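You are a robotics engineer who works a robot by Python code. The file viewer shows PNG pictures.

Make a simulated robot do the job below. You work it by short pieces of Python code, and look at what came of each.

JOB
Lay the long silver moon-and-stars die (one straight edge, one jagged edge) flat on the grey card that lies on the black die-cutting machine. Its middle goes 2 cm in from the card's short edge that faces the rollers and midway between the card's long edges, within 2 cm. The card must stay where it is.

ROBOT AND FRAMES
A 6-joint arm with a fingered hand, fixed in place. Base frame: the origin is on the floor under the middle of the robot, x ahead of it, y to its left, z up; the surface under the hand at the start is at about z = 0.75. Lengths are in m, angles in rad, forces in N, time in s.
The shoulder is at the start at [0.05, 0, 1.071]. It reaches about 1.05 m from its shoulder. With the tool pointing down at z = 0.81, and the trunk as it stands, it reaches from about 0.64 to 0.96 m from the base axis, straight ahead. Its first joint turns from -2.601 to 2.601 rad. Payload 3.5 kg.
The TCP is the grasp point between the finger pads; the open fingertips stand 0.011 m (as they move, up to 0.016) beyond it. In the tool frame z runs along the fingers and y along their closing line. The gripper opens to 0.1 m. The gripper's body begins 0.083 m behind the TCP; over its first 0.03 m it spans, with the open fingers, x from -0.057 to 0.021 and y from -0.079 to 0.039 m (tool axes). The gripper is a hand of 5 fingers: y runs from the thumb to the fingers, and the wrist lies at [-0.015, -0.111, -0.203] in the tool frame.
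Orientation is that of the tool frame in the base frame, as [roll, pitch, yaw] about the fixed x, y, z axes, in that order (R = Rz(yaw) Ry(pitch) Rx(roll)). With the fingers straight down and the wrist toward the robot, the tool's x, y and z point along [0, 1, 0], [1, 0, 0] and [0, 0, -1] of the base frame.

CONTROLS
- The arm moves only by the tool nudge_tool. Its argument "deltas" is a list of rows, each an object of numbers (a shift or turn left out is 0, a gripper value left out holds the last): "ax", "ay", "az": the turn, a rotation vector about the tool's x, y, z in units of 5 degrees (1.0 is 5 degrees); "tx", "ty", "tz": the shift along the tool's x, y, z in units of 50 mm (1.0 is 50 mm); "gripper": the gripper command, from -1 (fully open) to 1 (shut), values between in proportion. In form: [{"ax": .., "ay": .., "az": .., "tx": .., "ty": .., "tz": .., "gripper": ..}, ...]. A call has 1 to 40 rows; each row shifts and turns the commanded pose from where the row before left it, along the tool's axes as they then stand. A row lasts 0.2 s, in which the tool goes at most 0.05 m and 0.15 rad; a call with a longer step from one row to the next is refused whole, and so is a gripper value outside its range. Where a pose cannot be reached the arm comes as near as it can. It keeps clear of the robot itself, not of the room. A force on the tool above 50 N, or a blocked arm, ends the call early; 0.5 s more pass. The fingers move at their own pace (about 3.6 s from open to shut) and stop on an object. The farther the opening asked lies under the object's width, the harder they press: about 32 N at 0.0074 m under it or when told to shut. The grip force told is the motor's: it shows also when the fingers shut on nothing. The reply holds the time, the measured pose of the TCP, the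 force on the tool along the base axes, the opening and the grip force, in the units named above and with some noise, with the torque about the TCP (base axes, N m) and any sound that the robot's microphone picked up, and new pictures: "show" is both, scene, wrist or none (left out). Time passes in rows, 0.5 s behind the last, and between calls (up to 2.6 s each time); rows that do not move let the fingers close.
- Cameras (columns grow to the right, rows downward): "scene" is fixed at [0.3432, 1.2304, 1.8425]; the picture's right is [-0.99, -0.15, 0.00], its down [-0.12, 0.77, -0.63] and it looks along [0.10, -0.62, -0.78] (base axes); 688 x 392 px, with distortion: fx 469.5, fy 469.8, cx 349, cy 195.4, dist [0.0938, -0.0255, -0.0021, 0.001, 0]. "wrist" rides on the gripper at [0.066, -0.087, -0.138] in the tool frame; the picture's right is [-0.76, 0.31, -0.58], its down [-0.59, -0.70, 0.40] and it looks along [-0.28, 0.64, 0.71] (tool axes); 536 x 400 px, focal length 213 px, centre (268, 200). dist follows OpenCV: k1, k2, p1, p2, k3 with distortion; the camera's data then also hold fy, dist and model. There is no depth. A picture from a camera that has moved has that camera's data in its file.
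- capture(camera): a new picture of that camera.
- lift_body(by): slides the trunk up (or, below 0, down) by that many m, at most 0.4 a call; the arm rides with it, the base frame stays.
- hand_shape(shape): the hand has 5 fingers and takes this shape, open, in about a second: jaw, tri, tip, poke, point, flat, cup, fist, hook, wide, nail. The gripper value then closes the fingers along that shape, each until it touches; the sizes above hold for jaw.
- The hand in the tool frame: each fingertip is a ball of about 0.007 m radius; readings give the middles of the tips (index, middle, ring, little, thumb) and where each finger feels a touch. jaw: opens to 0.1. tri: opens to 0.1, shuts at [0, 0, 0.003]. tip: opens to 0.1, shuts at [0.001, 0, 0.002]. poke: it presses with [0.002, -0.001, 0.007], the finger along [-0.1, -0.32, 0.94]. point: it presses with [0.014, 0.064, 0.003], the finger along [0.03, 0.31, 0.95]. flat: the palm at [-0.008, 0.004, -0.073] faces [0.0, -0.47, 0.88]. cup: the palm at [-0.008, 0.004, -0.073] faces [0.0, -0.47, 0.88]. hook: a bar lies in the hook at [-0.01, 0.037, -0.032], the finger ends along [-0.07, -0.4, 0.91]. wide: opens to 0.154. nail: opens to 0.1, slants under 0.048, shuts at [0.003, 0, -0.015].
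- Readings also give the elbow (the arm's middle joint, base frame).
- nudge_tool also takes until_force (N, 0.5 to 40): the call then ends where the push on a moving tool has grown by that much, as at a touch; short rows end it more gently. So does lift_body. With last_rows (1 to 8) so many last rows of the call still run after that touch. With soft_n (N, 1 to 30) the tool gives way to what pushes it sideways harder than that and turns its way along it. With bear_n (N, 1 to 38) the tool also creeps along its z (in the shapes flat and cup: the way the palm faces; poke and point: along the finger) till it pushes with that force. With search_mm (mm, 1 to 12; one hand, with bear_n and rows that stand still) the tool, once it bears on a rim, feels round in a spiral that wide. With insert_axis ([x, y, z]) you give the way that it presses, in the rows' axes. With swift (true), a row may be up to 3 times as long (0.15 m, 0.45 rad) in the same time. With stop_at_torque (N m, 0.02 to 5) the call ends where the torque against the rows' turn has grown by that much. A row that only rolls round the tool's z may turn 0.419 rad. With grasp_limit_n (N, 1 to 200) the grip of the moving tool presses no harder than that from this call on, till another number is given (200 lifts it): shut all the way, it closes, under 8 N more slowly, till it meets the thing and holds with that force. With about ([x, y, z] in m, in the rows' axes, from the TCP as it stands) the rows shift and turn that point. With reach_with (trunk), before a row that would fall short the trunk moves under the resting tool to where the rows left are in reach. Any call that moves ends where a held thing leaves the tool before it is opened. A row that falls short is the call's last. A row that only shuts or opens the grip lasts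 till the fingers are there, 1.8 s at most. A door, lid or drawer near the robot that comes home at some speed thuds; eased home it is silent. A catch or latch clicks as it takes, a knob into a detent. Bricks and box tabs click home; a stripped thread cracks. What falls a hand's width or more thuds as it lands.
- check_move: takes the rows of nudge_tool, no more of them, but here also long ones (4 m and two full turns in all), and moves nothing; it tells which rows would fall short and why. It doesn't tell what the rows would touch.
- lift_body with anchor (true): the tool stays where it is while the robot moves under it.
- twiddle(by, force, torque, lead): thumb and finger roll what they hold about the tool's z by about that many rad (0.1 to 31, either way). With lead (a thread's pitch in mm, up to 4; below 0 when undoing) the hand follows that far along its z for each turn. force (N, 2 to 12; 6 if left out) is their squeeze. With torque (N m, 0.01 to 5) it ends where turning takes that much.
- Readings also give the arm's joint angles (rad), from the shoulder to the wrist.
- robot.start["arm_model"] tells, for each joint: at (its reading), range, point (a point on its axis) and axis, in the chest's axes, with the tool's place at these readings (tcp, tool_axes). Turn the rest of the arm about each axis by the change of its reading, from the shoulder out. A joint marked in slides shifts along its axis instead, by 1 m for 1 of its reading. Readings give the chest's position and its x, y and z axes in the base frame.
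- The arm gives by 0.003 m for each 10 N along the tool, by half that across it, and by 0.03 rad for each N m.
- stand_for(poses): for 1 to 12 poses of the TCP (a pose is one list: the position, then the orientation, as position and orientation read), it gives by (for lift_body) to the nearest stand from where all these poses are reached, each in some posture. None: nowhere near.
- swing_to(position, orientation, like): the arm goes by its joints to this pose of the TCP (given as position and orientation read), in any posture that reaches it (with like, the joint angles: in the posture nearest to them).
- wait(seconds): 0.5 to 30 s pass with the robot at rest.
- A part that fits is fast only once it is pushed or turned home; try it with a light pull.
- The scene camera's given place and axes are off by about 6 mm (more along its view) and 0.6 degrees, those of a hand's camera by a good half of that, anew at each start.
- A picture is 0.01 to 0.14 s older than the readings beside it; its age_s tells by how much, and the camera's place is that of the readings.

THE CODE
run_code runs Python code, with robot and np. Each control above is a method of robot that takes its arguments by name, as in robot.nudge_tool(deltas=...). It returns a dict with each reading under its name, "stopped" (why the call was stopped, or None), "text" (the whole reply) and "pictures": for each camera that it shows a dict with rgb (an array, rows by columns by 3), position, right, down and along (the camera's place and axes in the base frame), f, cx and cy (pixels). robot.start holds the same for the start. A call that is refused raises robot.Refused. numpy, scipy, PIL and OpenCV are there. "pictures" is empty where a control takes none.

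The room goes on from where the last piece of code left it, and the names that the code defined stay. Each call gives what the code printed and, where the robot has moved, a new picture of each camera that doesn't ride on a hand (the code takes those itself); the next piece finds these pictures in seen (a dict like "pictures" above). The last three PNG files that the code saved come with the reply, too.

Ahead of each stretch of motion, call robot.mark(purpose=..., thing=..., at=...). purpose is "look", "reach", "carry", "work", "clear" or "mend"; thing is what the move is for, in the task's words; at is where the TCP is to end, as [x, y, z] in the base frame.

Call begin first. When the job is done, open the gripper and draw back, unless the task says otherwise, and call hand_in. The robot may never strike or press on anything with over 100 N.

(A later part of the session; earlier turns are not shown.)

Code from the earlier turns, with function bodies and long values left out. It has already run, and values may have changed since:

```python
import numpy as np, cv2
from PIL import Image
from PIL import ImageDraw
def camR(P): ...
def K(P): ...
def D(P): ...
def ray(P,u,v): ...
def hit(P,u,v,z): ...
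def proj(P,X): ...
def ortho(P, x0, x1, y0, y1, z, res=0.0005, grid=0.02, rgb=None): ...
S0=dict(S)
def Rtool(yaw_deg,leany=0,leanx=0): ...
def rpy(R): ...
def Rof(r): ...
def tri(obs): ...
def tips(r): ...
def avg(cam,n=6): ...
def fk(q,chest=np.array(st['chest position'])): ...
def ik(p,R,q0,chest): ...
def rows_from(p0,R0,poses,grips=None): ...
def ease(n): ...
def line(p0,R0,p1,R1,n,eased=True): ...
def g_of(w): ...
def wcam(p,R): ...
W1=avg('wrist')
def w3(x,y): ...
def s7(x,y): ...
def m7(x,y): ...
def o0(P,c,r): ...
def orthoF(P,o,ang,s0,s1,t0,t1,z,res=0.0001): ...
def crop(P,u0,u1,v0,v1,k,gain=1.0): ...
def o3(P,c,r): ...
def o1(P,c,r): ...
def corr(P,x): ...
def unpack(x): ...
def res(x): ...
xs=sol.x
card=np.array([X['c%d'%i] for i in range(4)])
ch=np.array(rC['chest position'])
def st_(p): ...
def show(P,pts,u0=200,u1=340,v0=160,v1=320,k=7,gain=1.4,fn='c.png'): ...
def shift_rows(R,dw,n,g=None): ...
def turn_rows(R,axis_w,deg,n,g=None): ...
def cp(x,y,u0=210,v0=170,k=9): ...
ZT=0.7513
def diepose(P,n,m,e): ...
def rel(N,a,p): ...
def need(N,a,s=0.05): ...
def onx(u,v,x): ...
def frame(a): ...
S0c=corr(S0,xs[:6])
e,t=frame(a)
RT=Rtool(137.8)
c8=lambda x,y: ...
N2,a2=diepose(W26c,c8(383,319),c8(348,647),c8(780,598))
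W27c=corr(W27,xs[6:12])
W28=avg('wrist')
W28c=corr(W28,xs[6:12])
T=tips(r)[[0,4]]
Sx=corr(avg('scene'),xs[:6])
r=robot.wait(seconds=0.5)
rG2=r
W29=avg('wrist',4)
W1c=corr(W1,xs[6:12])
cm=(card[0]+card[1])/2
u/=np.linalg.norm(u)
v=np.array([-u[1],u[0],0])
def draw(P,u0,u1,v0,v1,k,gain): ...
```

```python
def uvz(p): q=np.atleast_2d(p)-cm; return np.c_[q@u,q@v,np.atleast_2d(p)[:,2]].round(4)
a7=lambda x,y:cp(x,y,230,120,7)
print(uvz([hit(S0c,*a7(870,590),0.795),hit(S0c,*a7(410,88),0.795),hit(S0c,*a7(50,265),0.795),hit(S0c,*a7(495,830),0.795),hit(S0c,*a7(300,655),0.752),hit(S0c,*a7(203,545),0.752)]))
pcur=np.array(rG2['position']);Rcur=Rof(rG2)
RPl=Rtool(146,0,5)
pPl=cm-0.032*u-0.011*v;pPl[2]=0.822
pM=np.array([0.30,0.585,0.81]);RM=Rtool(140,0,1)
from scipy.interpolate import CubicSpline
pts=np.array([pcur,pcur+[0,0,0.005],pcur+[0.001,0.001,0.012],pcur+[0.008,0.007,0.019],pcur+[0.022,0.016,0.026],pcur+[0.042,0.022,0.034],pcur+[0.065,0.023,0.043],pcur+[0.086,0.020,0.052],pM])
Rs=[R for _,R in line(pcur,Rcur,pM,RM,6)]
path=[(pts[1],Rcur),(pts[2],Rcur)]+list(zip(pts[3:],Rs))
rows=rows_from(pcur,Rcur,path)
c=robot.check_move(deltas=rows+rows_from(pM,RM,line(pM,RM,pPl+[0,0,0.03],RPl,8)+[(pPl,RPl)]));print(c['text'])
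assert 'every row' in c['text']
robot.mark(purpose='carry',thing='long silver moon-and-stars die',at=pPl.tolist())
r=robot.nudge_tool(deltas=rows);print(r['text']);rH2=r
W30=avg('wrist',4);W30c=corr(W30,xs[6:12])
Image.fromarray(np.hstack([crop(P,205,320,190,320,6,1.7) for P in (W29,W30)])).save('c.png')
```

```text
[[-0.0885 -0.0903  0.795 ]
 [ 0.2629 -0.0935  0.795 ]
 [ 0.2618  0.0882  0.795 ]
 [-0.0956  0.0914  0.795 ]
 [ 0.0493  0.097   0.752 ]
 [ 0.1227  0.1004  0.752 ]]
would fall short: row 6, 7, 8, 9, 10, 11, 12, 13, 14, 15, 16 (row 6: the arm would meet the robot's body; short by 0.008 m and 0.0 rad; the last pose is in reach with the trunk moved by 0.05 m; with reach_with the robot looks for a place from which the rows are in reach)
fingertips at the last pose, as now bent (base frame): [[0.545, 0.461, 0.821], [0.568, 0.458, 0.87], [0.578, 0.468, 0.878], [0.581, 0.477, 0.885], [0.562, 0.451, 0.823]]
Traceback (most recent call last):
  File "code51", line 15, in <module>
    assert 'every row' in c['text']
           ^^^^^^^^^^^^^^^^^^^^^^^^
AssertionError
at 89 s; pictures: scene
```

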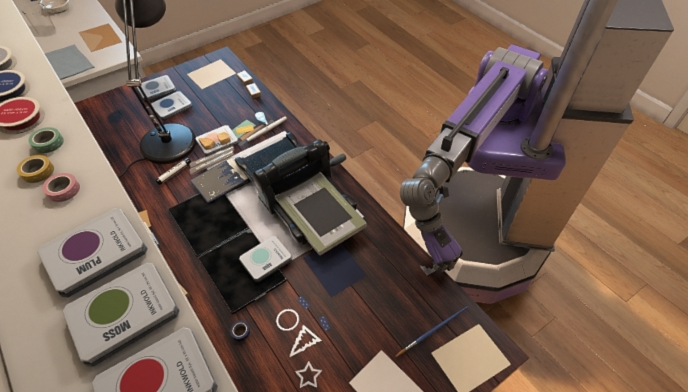

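```python
pts=np.array([pcur+[0,0,0.005],pcur+[0.001,0.001,0.011],pcur+[0.008,0.008,0.014],pcur+[0.022,0.020,0.015],pcur+[0.036,0.030,0.015],pcur+[0.044,0.034,0.015]])
rows=rows_from(pcur,Rcur,[(p,Rcur) for p in pts])
for up in (0.085,0.10):
  for lx in (5,0):
    RPl=Rtool(146,0,lx);o_=np.array([0,0,-up])
    c=robot.check_move(deltas=rows+rows_from(pts[-1],Rcur,line(pts[-1],Rcur,pPl+[0,0,0.025]+o_,RPl,12)+[(pPl+o_,RPl)]));print(up,lx,c['text'][:230])
    print(ik(pPl+o_,RPl,np.array(rG2['joint angles']),ch).round(3))
```

```text
0.085 5 would fall short: row 11, 12, 13, 14, 15, 16, 17, 18 (row 11: the arm would meet the robot's body; short by 0.028 m and 0.017 rad; another posture of the arm reaches the last pose; with reach_with the robot looks for a place from 
[-0.615  1.576  0.     0.242  0.529 -1.765 -1.879]
0.085 0 would fall short: row 11, 12, 13, 14, 15, 16, 17, 18 (row 11: the arm would meet the robot's body; short by 0.025 m and 0.017 rad; another posture of the arm reaches the last pose; with reach_with the robot looks for a place from 
[-0.592  1.563  0.     0.249  0.608 -1.794 -1.888]
0.1 5 every row is in reach
fingertips at the last pose, as now bent (base frame): [[0.545, 0.461, 0.721], [0.568, 0.458, 0.77], [0.579, 0.468, 0.777], [0.581, 0.477, 0.785], [0.562, 0.452, 0.723]]
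[-0.615  1.555  0.     0.242  0.527 -1.747 -1.889]
0.1 0 every row is in reach
fingertips at the last pose, as now bent (base frame): [[0.545, 0.461, 0.722], [0.571, 0.456, 0.769], [0.582, 0.465, 0.776], [0.586, 0.474, 0.784], [0.562, 0.452, 0.722]]
[-0.592  1.543  0.     0.249  0.606 -1.777 -1.9  ]
at 89 s; pictures: scene
```

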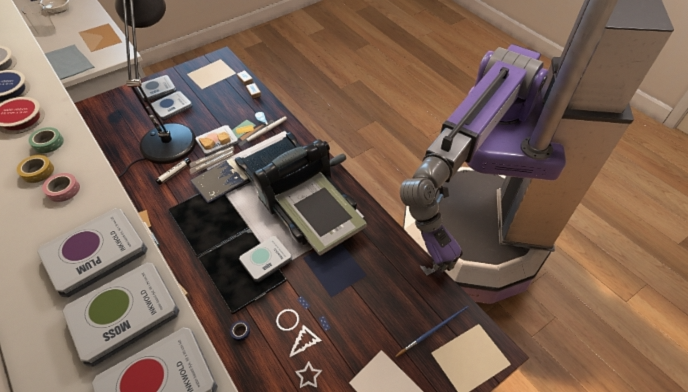

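```python
robot.mark(purpose='carry',thing='long silver moon-and-stars die',at=pPl.tolist())
r=robot.nudge_tool(deltas=rows);print(r['text']);rH2=r
W30=avg('wrist',3)
ims=[W29,W30]
if not r['stopped'] and r['gripper_width']>0.002:
    r=robot.lift_body(by=0.112);print(r['text']);rH3=r
    W31=avg('wrist',3);ims.append(W31)
Image.fromarray(np.hstack([crop(P,205,320,190,320,5,1.7) for P in ims])).save('c.png')
```

```text
t: 89.8
position: [0.209, 0.5768, 0.7669]
orientation: [3.138, -0.009, -2.305]
ft_force: [-0.2, -0.5, -0.7]
wrist_torque: [-0.03, 0.0, 0.0]
gripper_width: 0.0006
finger_force: 7.8
shape: tip
fingertips: [[0.0014, 0.0059, 0.0005], [-0.0081, -0.0152, -0.0464], [-0.0222, -0.0188, -0.0544], [-0.031, -0.017, -0.062], [0.0004, -0.0054, 0.0015]]
joint angles: [-1.114, 1.616, 0.0, 0.093, 0.627, -1.447, -1.316]
elbow: [0.2598, 0.4243, 0.9625]
joints allow a turn about the tool's z of: [3.142, -0.175]
trunk travel left (down, up): [-0.44, 0.27]
chest position: [0.0004, 0.0021, 0.9435]
chest axes: [[1.0, 0.0, 0.0], [0.0, 1.0, -0.002], [0.0, 0.002, 1.0]]
heard: thud
stopped in row 4: the held thing left the tool; the commanded pose is now the measured one
at 91 s; pictures: scene, c.png
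```

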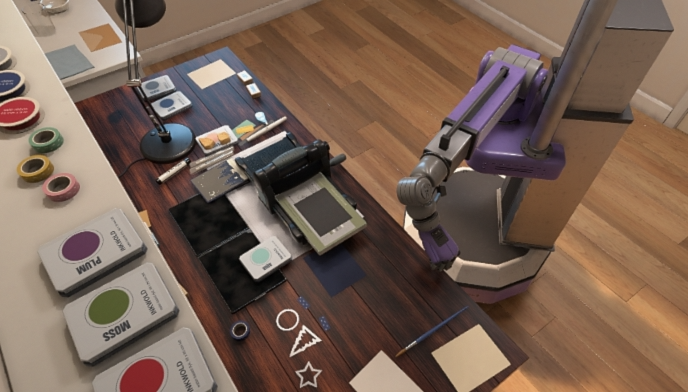

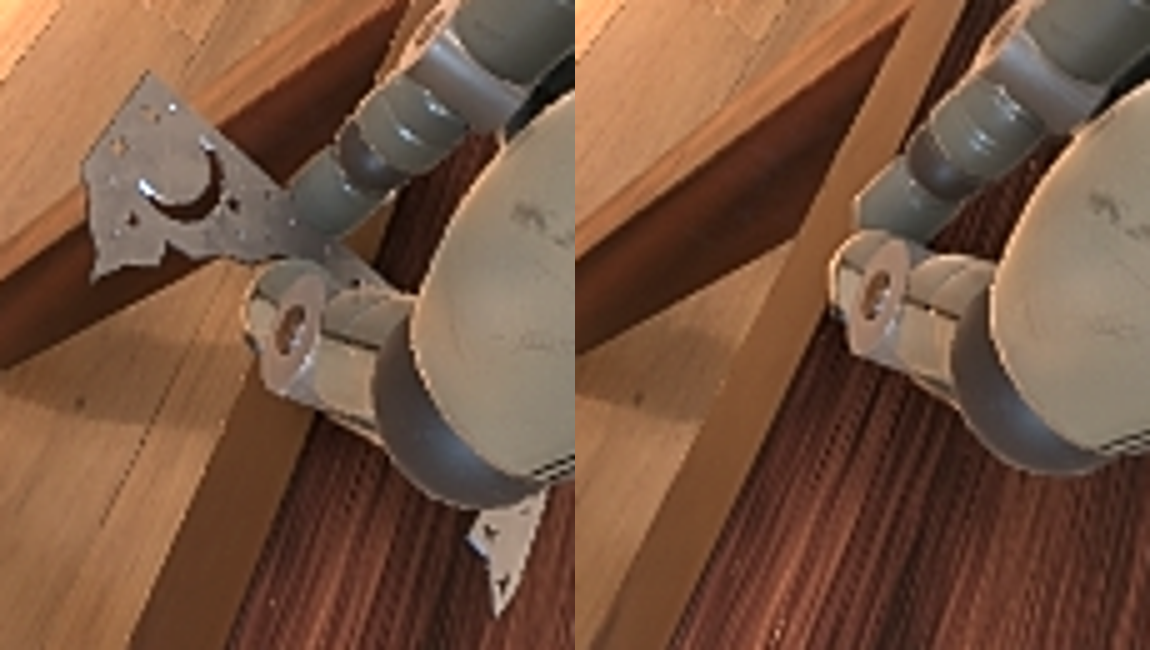

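```python
W31=avg('wrist',8);W31c=corr(W31,xs[6:12]);Sx=corr(avg('scene',8),xs[:6])
Image.fromarray(W31['rgb']).resize((536*3,1200),Image.BICUBIC).save('w.png')
Image.fromarray(Sx['rgb']).resize((688*2,392*2),Image.BICUBIC).save('s.png')
Image.fromarray(crop(Sx,360,580,160,392,5,1.3)).save('c.png')
```

```text
at 91 s; pictures: w.png, s.png, c.png
```

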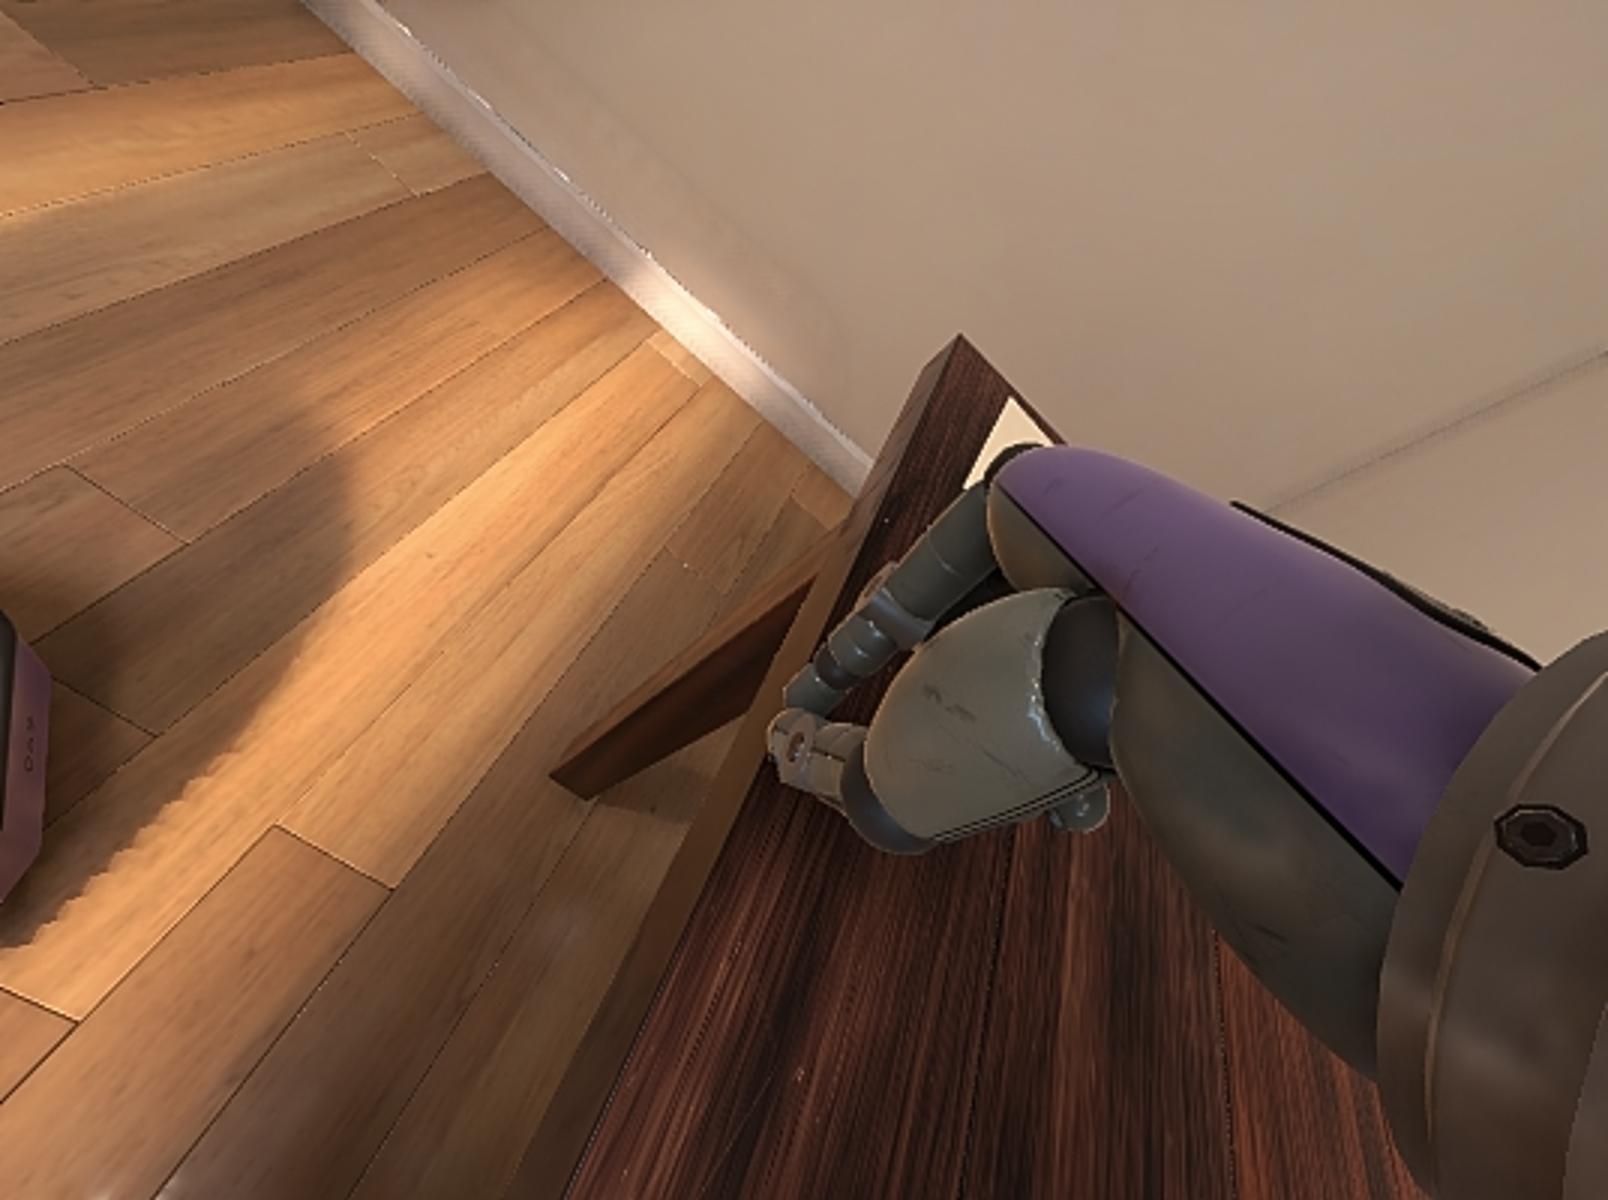

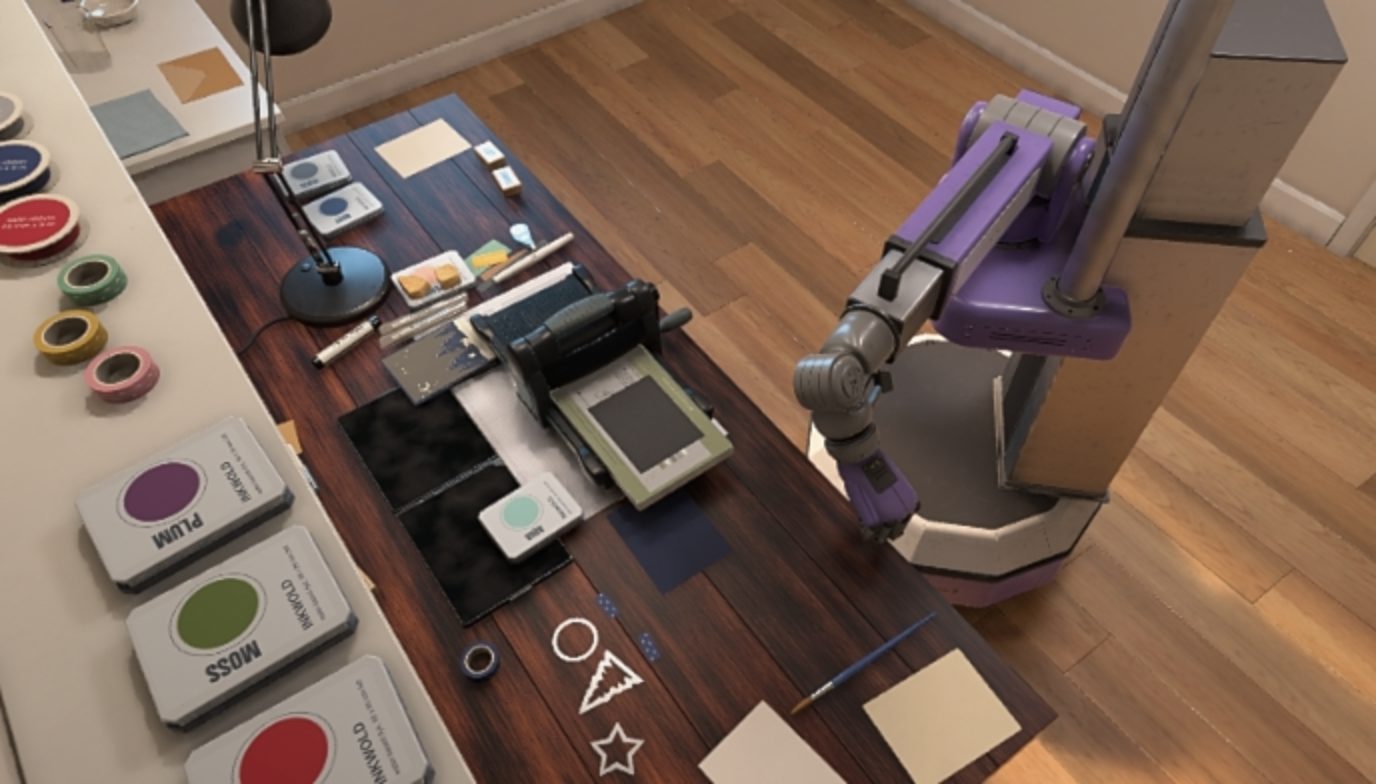

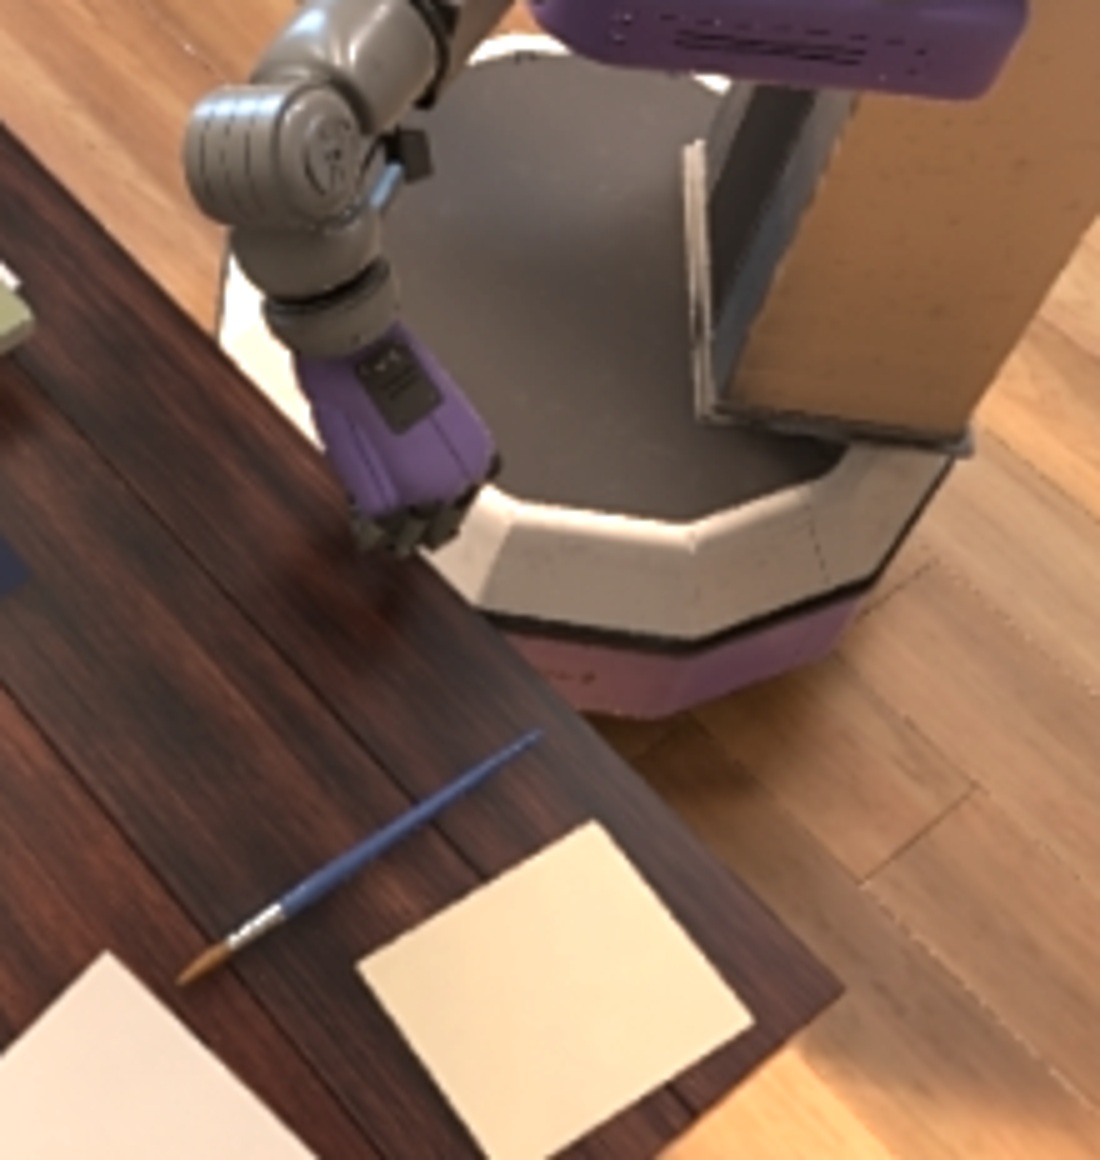

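```python
Image.fromarray(np.hstack([np.array(ortho(P,-0.7,1.0,-0.4,1.3,0.0,0.002,0.1)) for P in (Sx,W31c)])).save('o2.png')
print(hit(Sx,360+846/5,160+990/5,0.75),hit(W31c,*w3(961,334),0.75),hit(W31c,*w3(550,775),0),hit(W31c,*w3(587,799),0),hit(Sx,228,46,0.75))
```

```text
[0.00251356 0.78159091 0.75      ] [0.00443816 0.78149999 0.75      ] [0.09903249 0.73764164 0.        ] [0.14097087 0.78001783 0.        ] [ 1.05857685 -0.27689894  0.75      ]
at 91 s; pictures: o2.png
```

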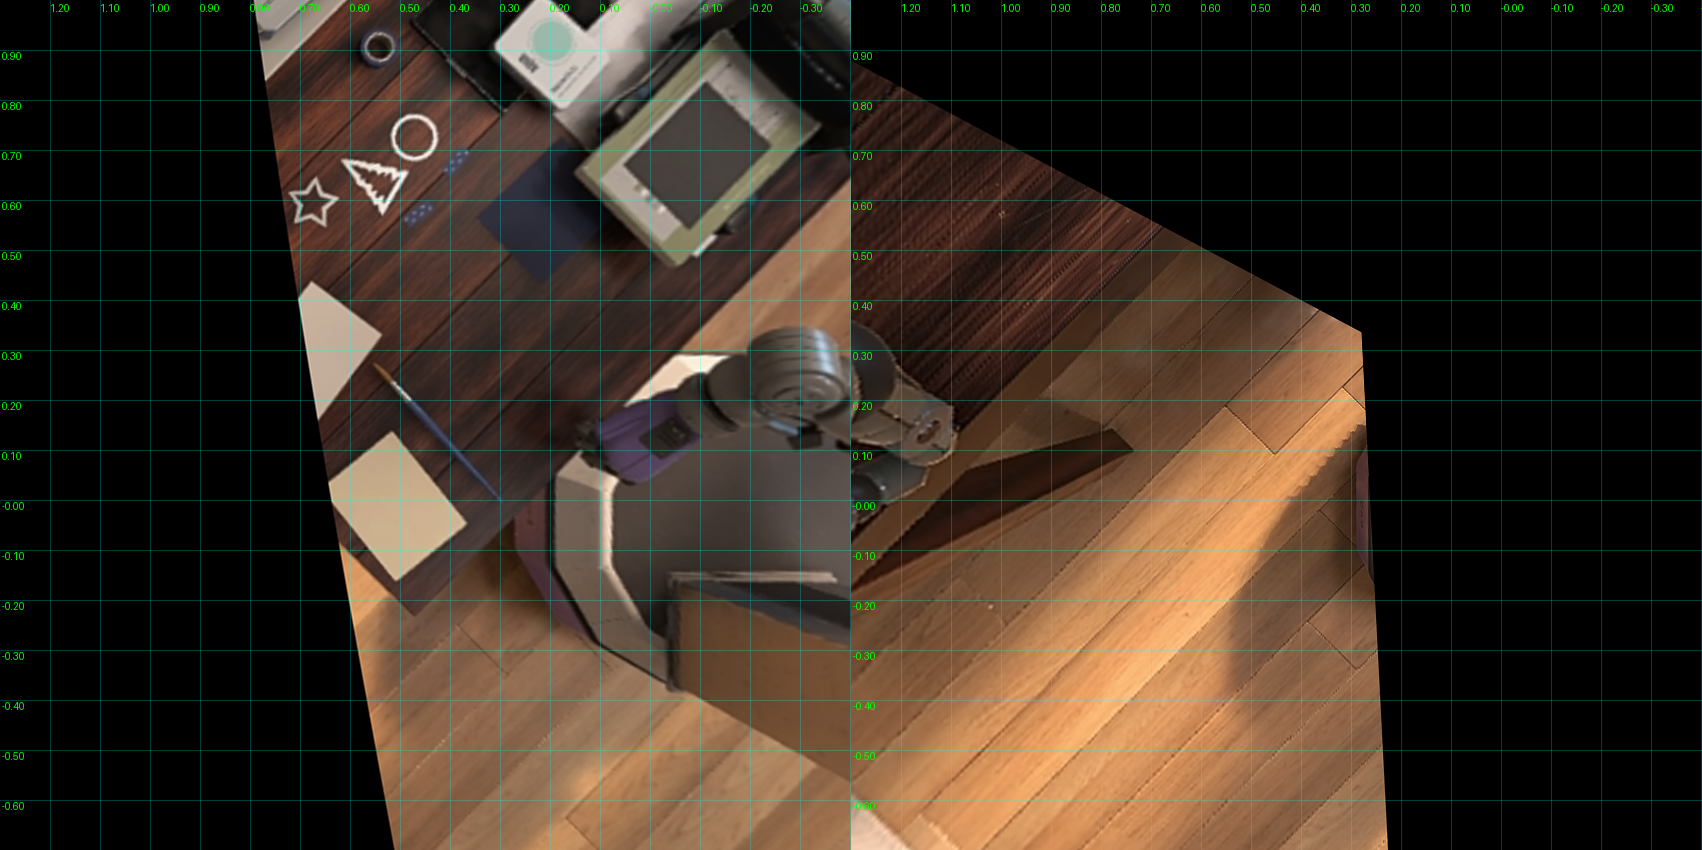

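```python
def diffim(A,B,g=5):
    A=cv2.GaussianBlur(A['rgb'].astype(float),(0,0),0.8);B=cv2.GaussianBlur(B['rgb'].astype(float),(0,0),0.8)
    B*=np.median(A/(B+1e-3),axis=(0,1))
    return np.clip(128+g*(B-A),0,255).astype(np.uint8)
Image.fromarray(diffim(S0,Sx)).resize((688*2,392*2),Image.BICUBIC).save('a.png')
Image.fromarray(diffim(W29,W31,3)).resize((536*2,800),Image.BICUBIC).save('b.png')
```

```text
at 91 s; pictures: a.png, b.png
```

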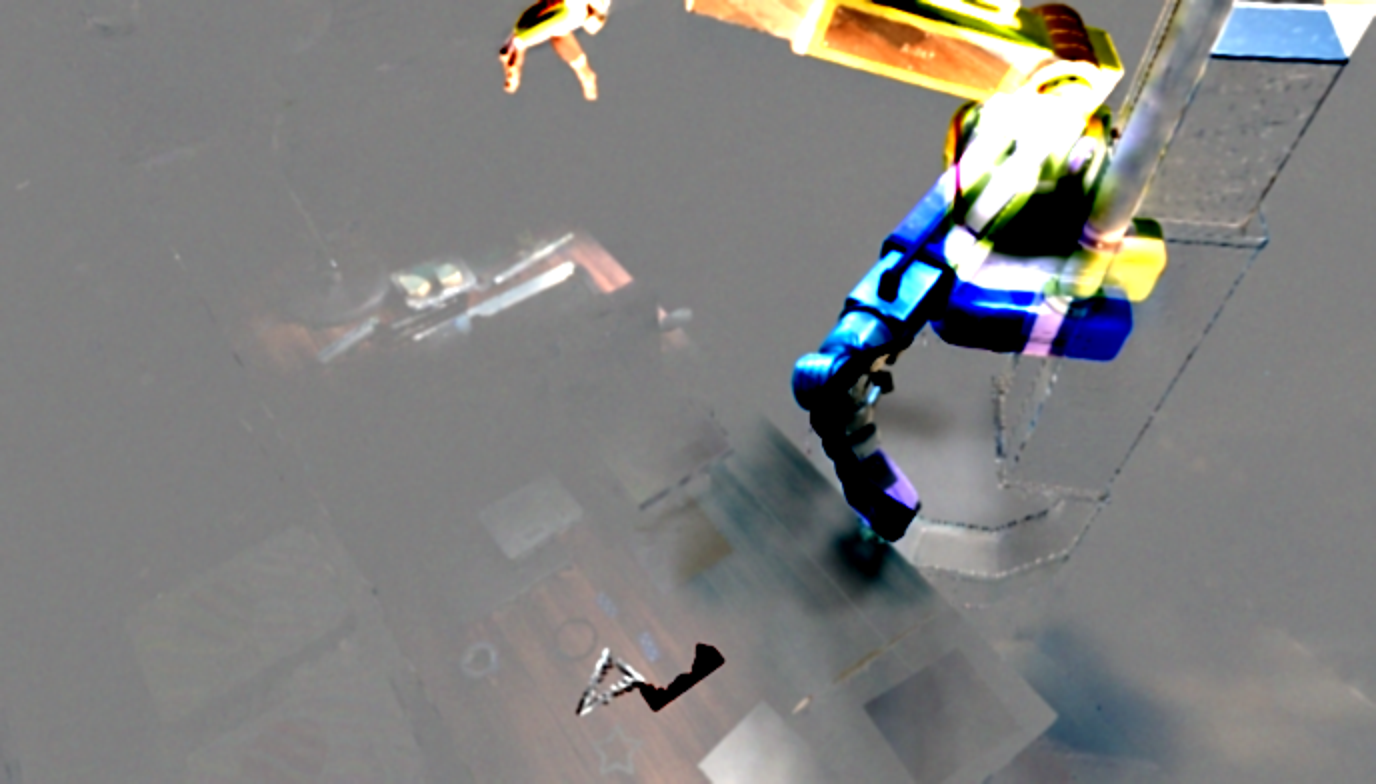

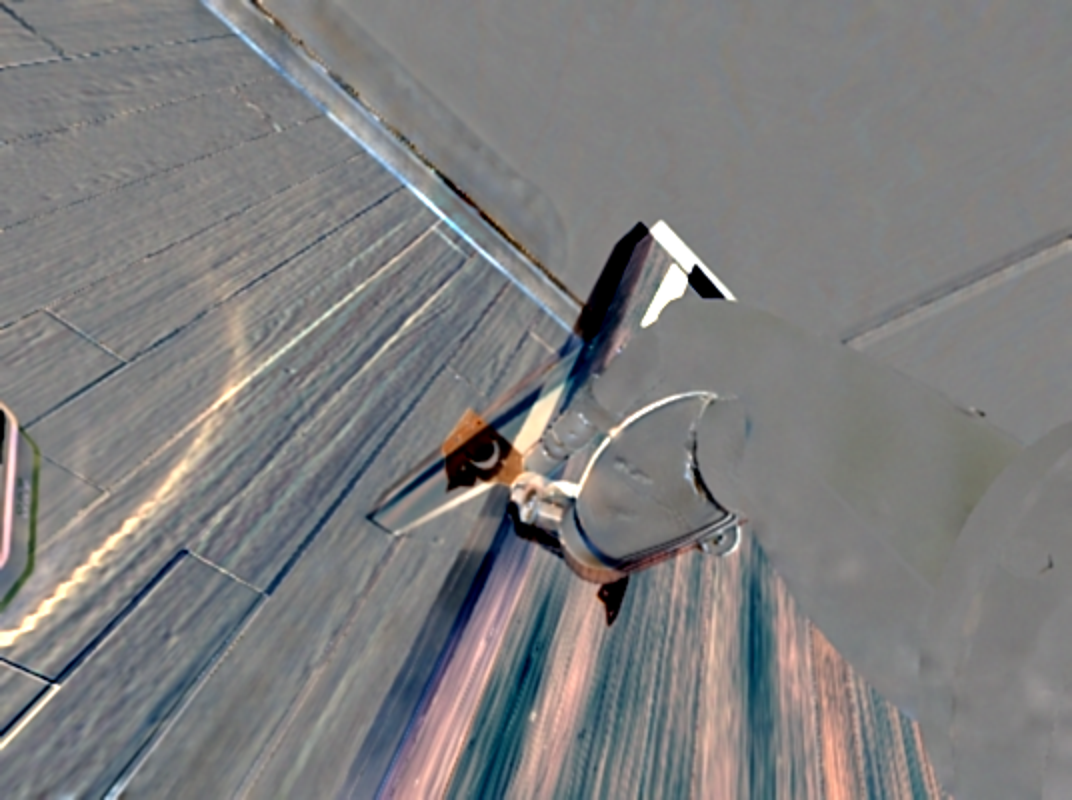

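```python
wr=np.array([-0.015,-0.111,-0.203])
def wline(p0,R0,p1,R1,n):
    w0=p0+R0@wr;w1=np.array(p1)+R1@wr;sh=np.array([0.049,0,0])
    def pol(w): d=w-sh;return np.array([np.hypot(d[0],d[1]),np.arctan2(d[1],d[0]),d[2]])
    out=[]
    for q,R in line(pol(w0),R0,pol(w1),R1,n):
        w=sh+[q[0]*np.cos(q[1]),q[0]*np.sin(q[1]),q[2]];out.append((w-R@wr,R))
    return out
pcur=np.array(rH2['position']);Rcur=Rof(rH2)
pL=np.array([-0.04,0.50,0.765]);RL=Rtool(-10)
path=wline(pcur,Rcur,pL,RL,25)
print(np.array([p for p,_ in path])[::3].round(3))
rows=rows_from(pcur,Rcur,path,g_of(0.03))
c=robot.check_move(deltas=rows);print(c['text'])
if 'every row' in c['text']:
    robot.mark(purpose='look',thing='fallen long silver moon-and-stars die',at=pL.tolist())
    r=robot.nudge_tool(deltas=rows);print(r['text']);rL1=r
    W32=avg('wrist',8);W32c=corr(W32,xs[6:12])
    Image.fromarray(W32['rgb']).resize((536*3,1200),Image.BICUBIC).save('w.png')
    ortho(W32c,-0.3,1.5,-0.4,1.4,0.0,0.002,0.1).save('o2.png')
```

```text
[[ 0.204  0.584  0.767]
 [ 0.183  0.615  0.767]
 [ 0.157  0.649  0.766]
 [ 0.129  0.668  0.766]
 [ 0.1    0.661  0.766]
 [ 0.066  0.629  0.765]
 [ 0.026  0.58   0.765]
 [-0.013  0.532  0.765]
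 [-0.04   0.5    0.765]]
would fall short: row 18, 19, 20, 21, 22, 23, 24, 25 (row 18: the arm would meet the robot's body; short by 0.012 m and 0.07 rad; no clear posture reaches the last pose from here; with reach_with the robot looks for a place from which the rows are in reach)
fingertips at the last pose, as now bent (base frame): [[-0.033, 0.502, 0.762], [-0.056, 0.495, 0.809], [-0.062, 0.481, 0.815], [-0.062, 0.472, 0.822], [-0.045, 0.503, 0.762]]
at 91 s; pictures: scene
```

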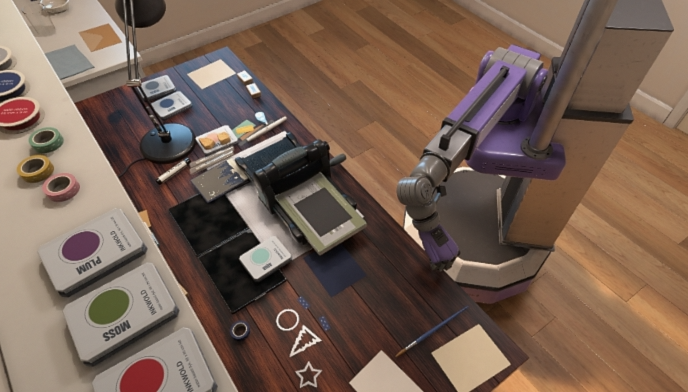

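```python
pL=np.array([0.135,0.535,0.785]);RL=Rtool(-10)
path=wline(pcur,Rcur,pL,RL,25)
path=[(p+[0,0,(0.785-p[2])*min(1,(i+1)/5)],R) for i,(p,R) in enumerate(path)]
print(np.array([p for p,_ in path])[::3].round(3))
rows=rows_from(pcur,Rcur,path,g_of(0.03))
c=robot.check_move(deltas=rows);print(c['text'])
if 'every row' in c['text']:
    robot.mark(purpose='look',thing='fallen long silver moon-and-stars die',at=pL.tolist())
    r=robot.nudge_tool(deltas=rows);print(r['text']);rL1=r
    W32=avg('wrist',8);W32c=corr(W32,xs[6:12])
    Image.fromarray(W32['rgb']).resize((536*3,1200),Image.BICUBIC).save('w.png')
    ortho(W32c,-0.3,1.5,-0.4,1.4,0.0,0.002,0.1).save('o2.png')
```

```text
[[0.207 0.583 0.771]
 [0.2   0.608 0.782]
 [0.196 0.636 0.785]
 [0.196 0.653 0.785]
 [0.196 0.65  0.785]
 [0.19  0.627 0.785]
 [0.174 0.592 0.785]
 [0.152 0.558 0.785]
 [0.135 0.535 0.785]]
every row is in reach
fingertips at the last pose, as now bent (base frame): [[0.143, 0.537, 0.783], [0.119, 0.53, 0.829], [0.114, 0.516, 0.835], [0.113, 0.507, 0.842], [0.131, 0.538, 0.783]]
t: 96.5
position: [0.1346, 0.5369, 0.7854]
orientation: [3.138, 0.003, 1.394]
ft_force: [-0.5, 0.0, 0.2]
wrist_torque: [0.01, -0.01, -0.01]
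gripper_width: 0.0325
finger_force: 0.0
shape: tip
fingertips: [[0.0, 0.0218, 0.0039], [-0.0088, -0.0125, -0.0331], [-0.0239, -0.0165, -0.0405], [-0.033, -0.0155, -0.0489], [-0.0004, -0.0228, 0.0027]]
joint angles: [-1.621, 1.653, 0.0, 0.063, -0.644, -1.775, 1.703]
elbow: [0.0272, 0.442, 0.9802]
joints allow a turn about the tool's z of: [0.349, -0.524]
trunk travel left (down, up): [-0.44, 0.27]
chest position: [-0.0007, 0.0024, 0.9449]
chest axes: [[1.0, 0.0, 0.0006], [0.0, 1.0, -0.002], [-0.0006, 0.002, 1.0]]
at 97 s; pictures: scene, w.png, o2.png
```

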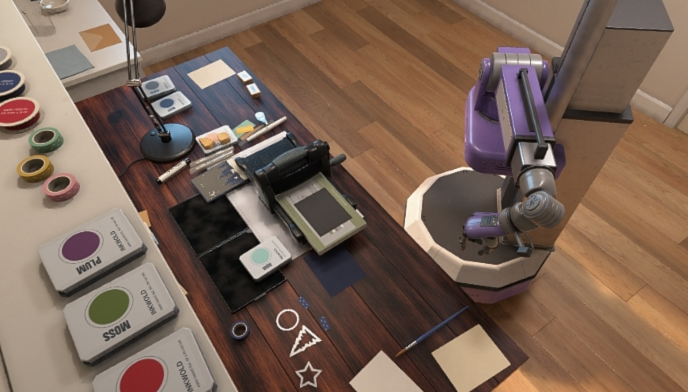

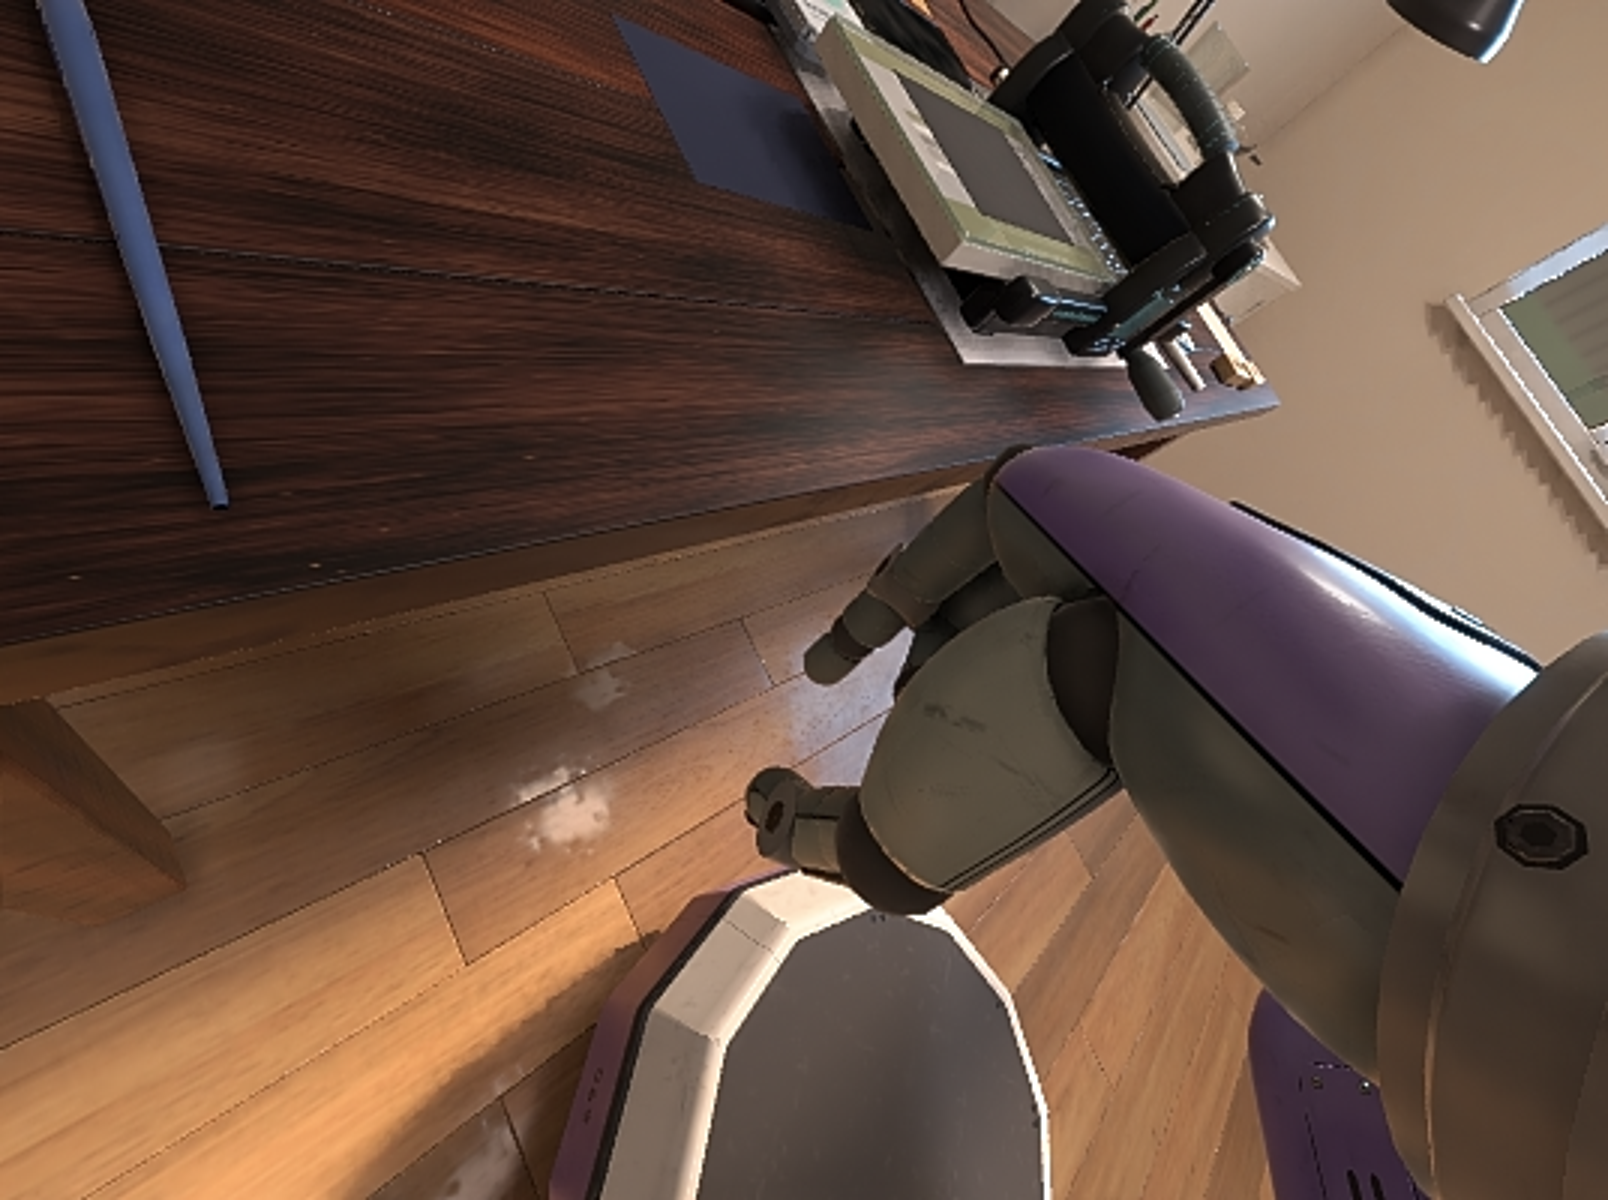

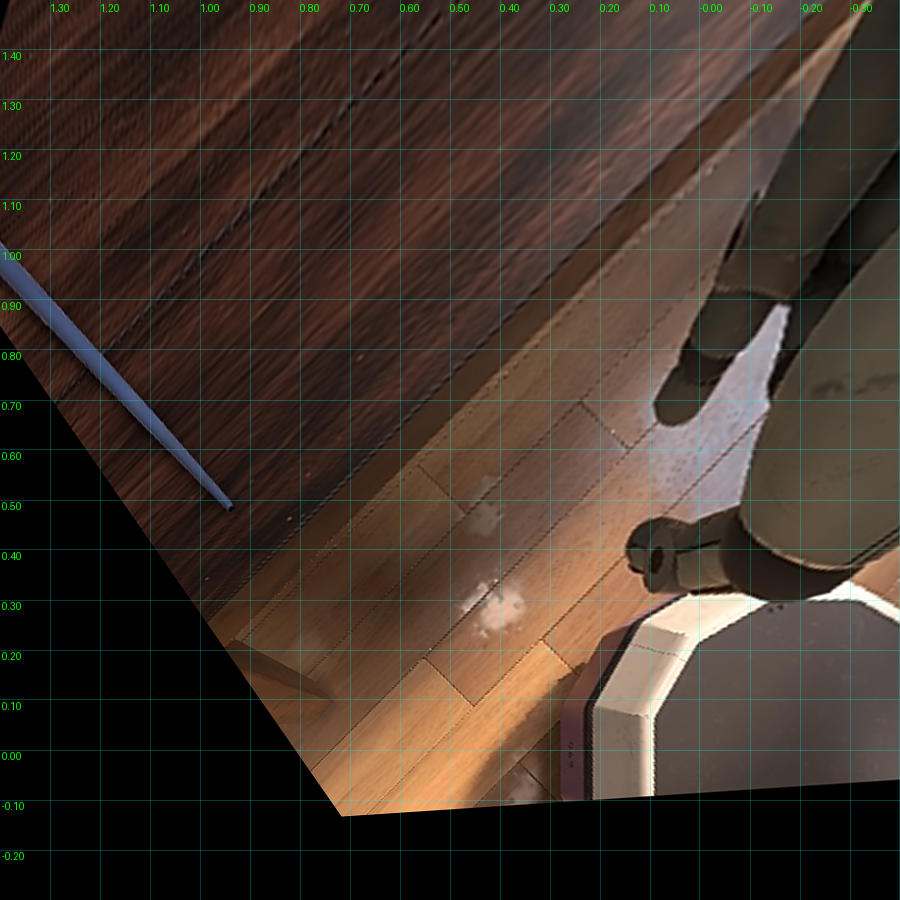

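```python
robot.mark(purpose='look',thing='fallen long silver moon-and-stars die',at=[0.135,0.537,0.485])
r=robot.lift_body(by=-0.30);print(r['text']);rL2=r
W33=avg('wrist',8);W33c=corr(W33,xs[6:12])
Image.fromarray((255*(W33['rgb']/255.)**0.8).astype(np.uint8)).resize((536*3,1200),Image.BICUBIC).save('w.png')
ortho(W33c,-0.2,1.8,-0.5,1.5,0.0,0.002,0.1).save('o2.png')
```

```text
t: 100.5
position: [0.1346, 0.5369, 0.4863]
orientation: [3.138, 0.001, 1.394]
ft_force: [-0.1, 0.7, 0.8]
wrist_torque: [0.03, -0.03, 0.04]
gripper_width: 0.0325
finger_force: 0.0
shape: tip
fingertips: [[0.0, 0.0218, 0.0039], [-0.0088, -0.0125, -0.0331], [-0.0239, -0.0165, -0.0405], [-0.033, -0.0155, -0.0489], [-0.0004, -0.0228, 0.0027]]
joint angles: [-1.623, 1.655, 0.0, 0.063, -0.644, -1.775, 1.703]
elbow: [0.0276, 0.4417, 0.6842]
trunk travel left (down, up): [-0.14, 0.57]
chest position: [0.0005, 0.0009, 0.6454]
chest axes: [[1.0, 0.0, 0.0006], [0.0, 1.0, -0.002], [-0.0006, 0.002, 1.0]]
at 101 s; pictures: scene, w.png, o2.png
```

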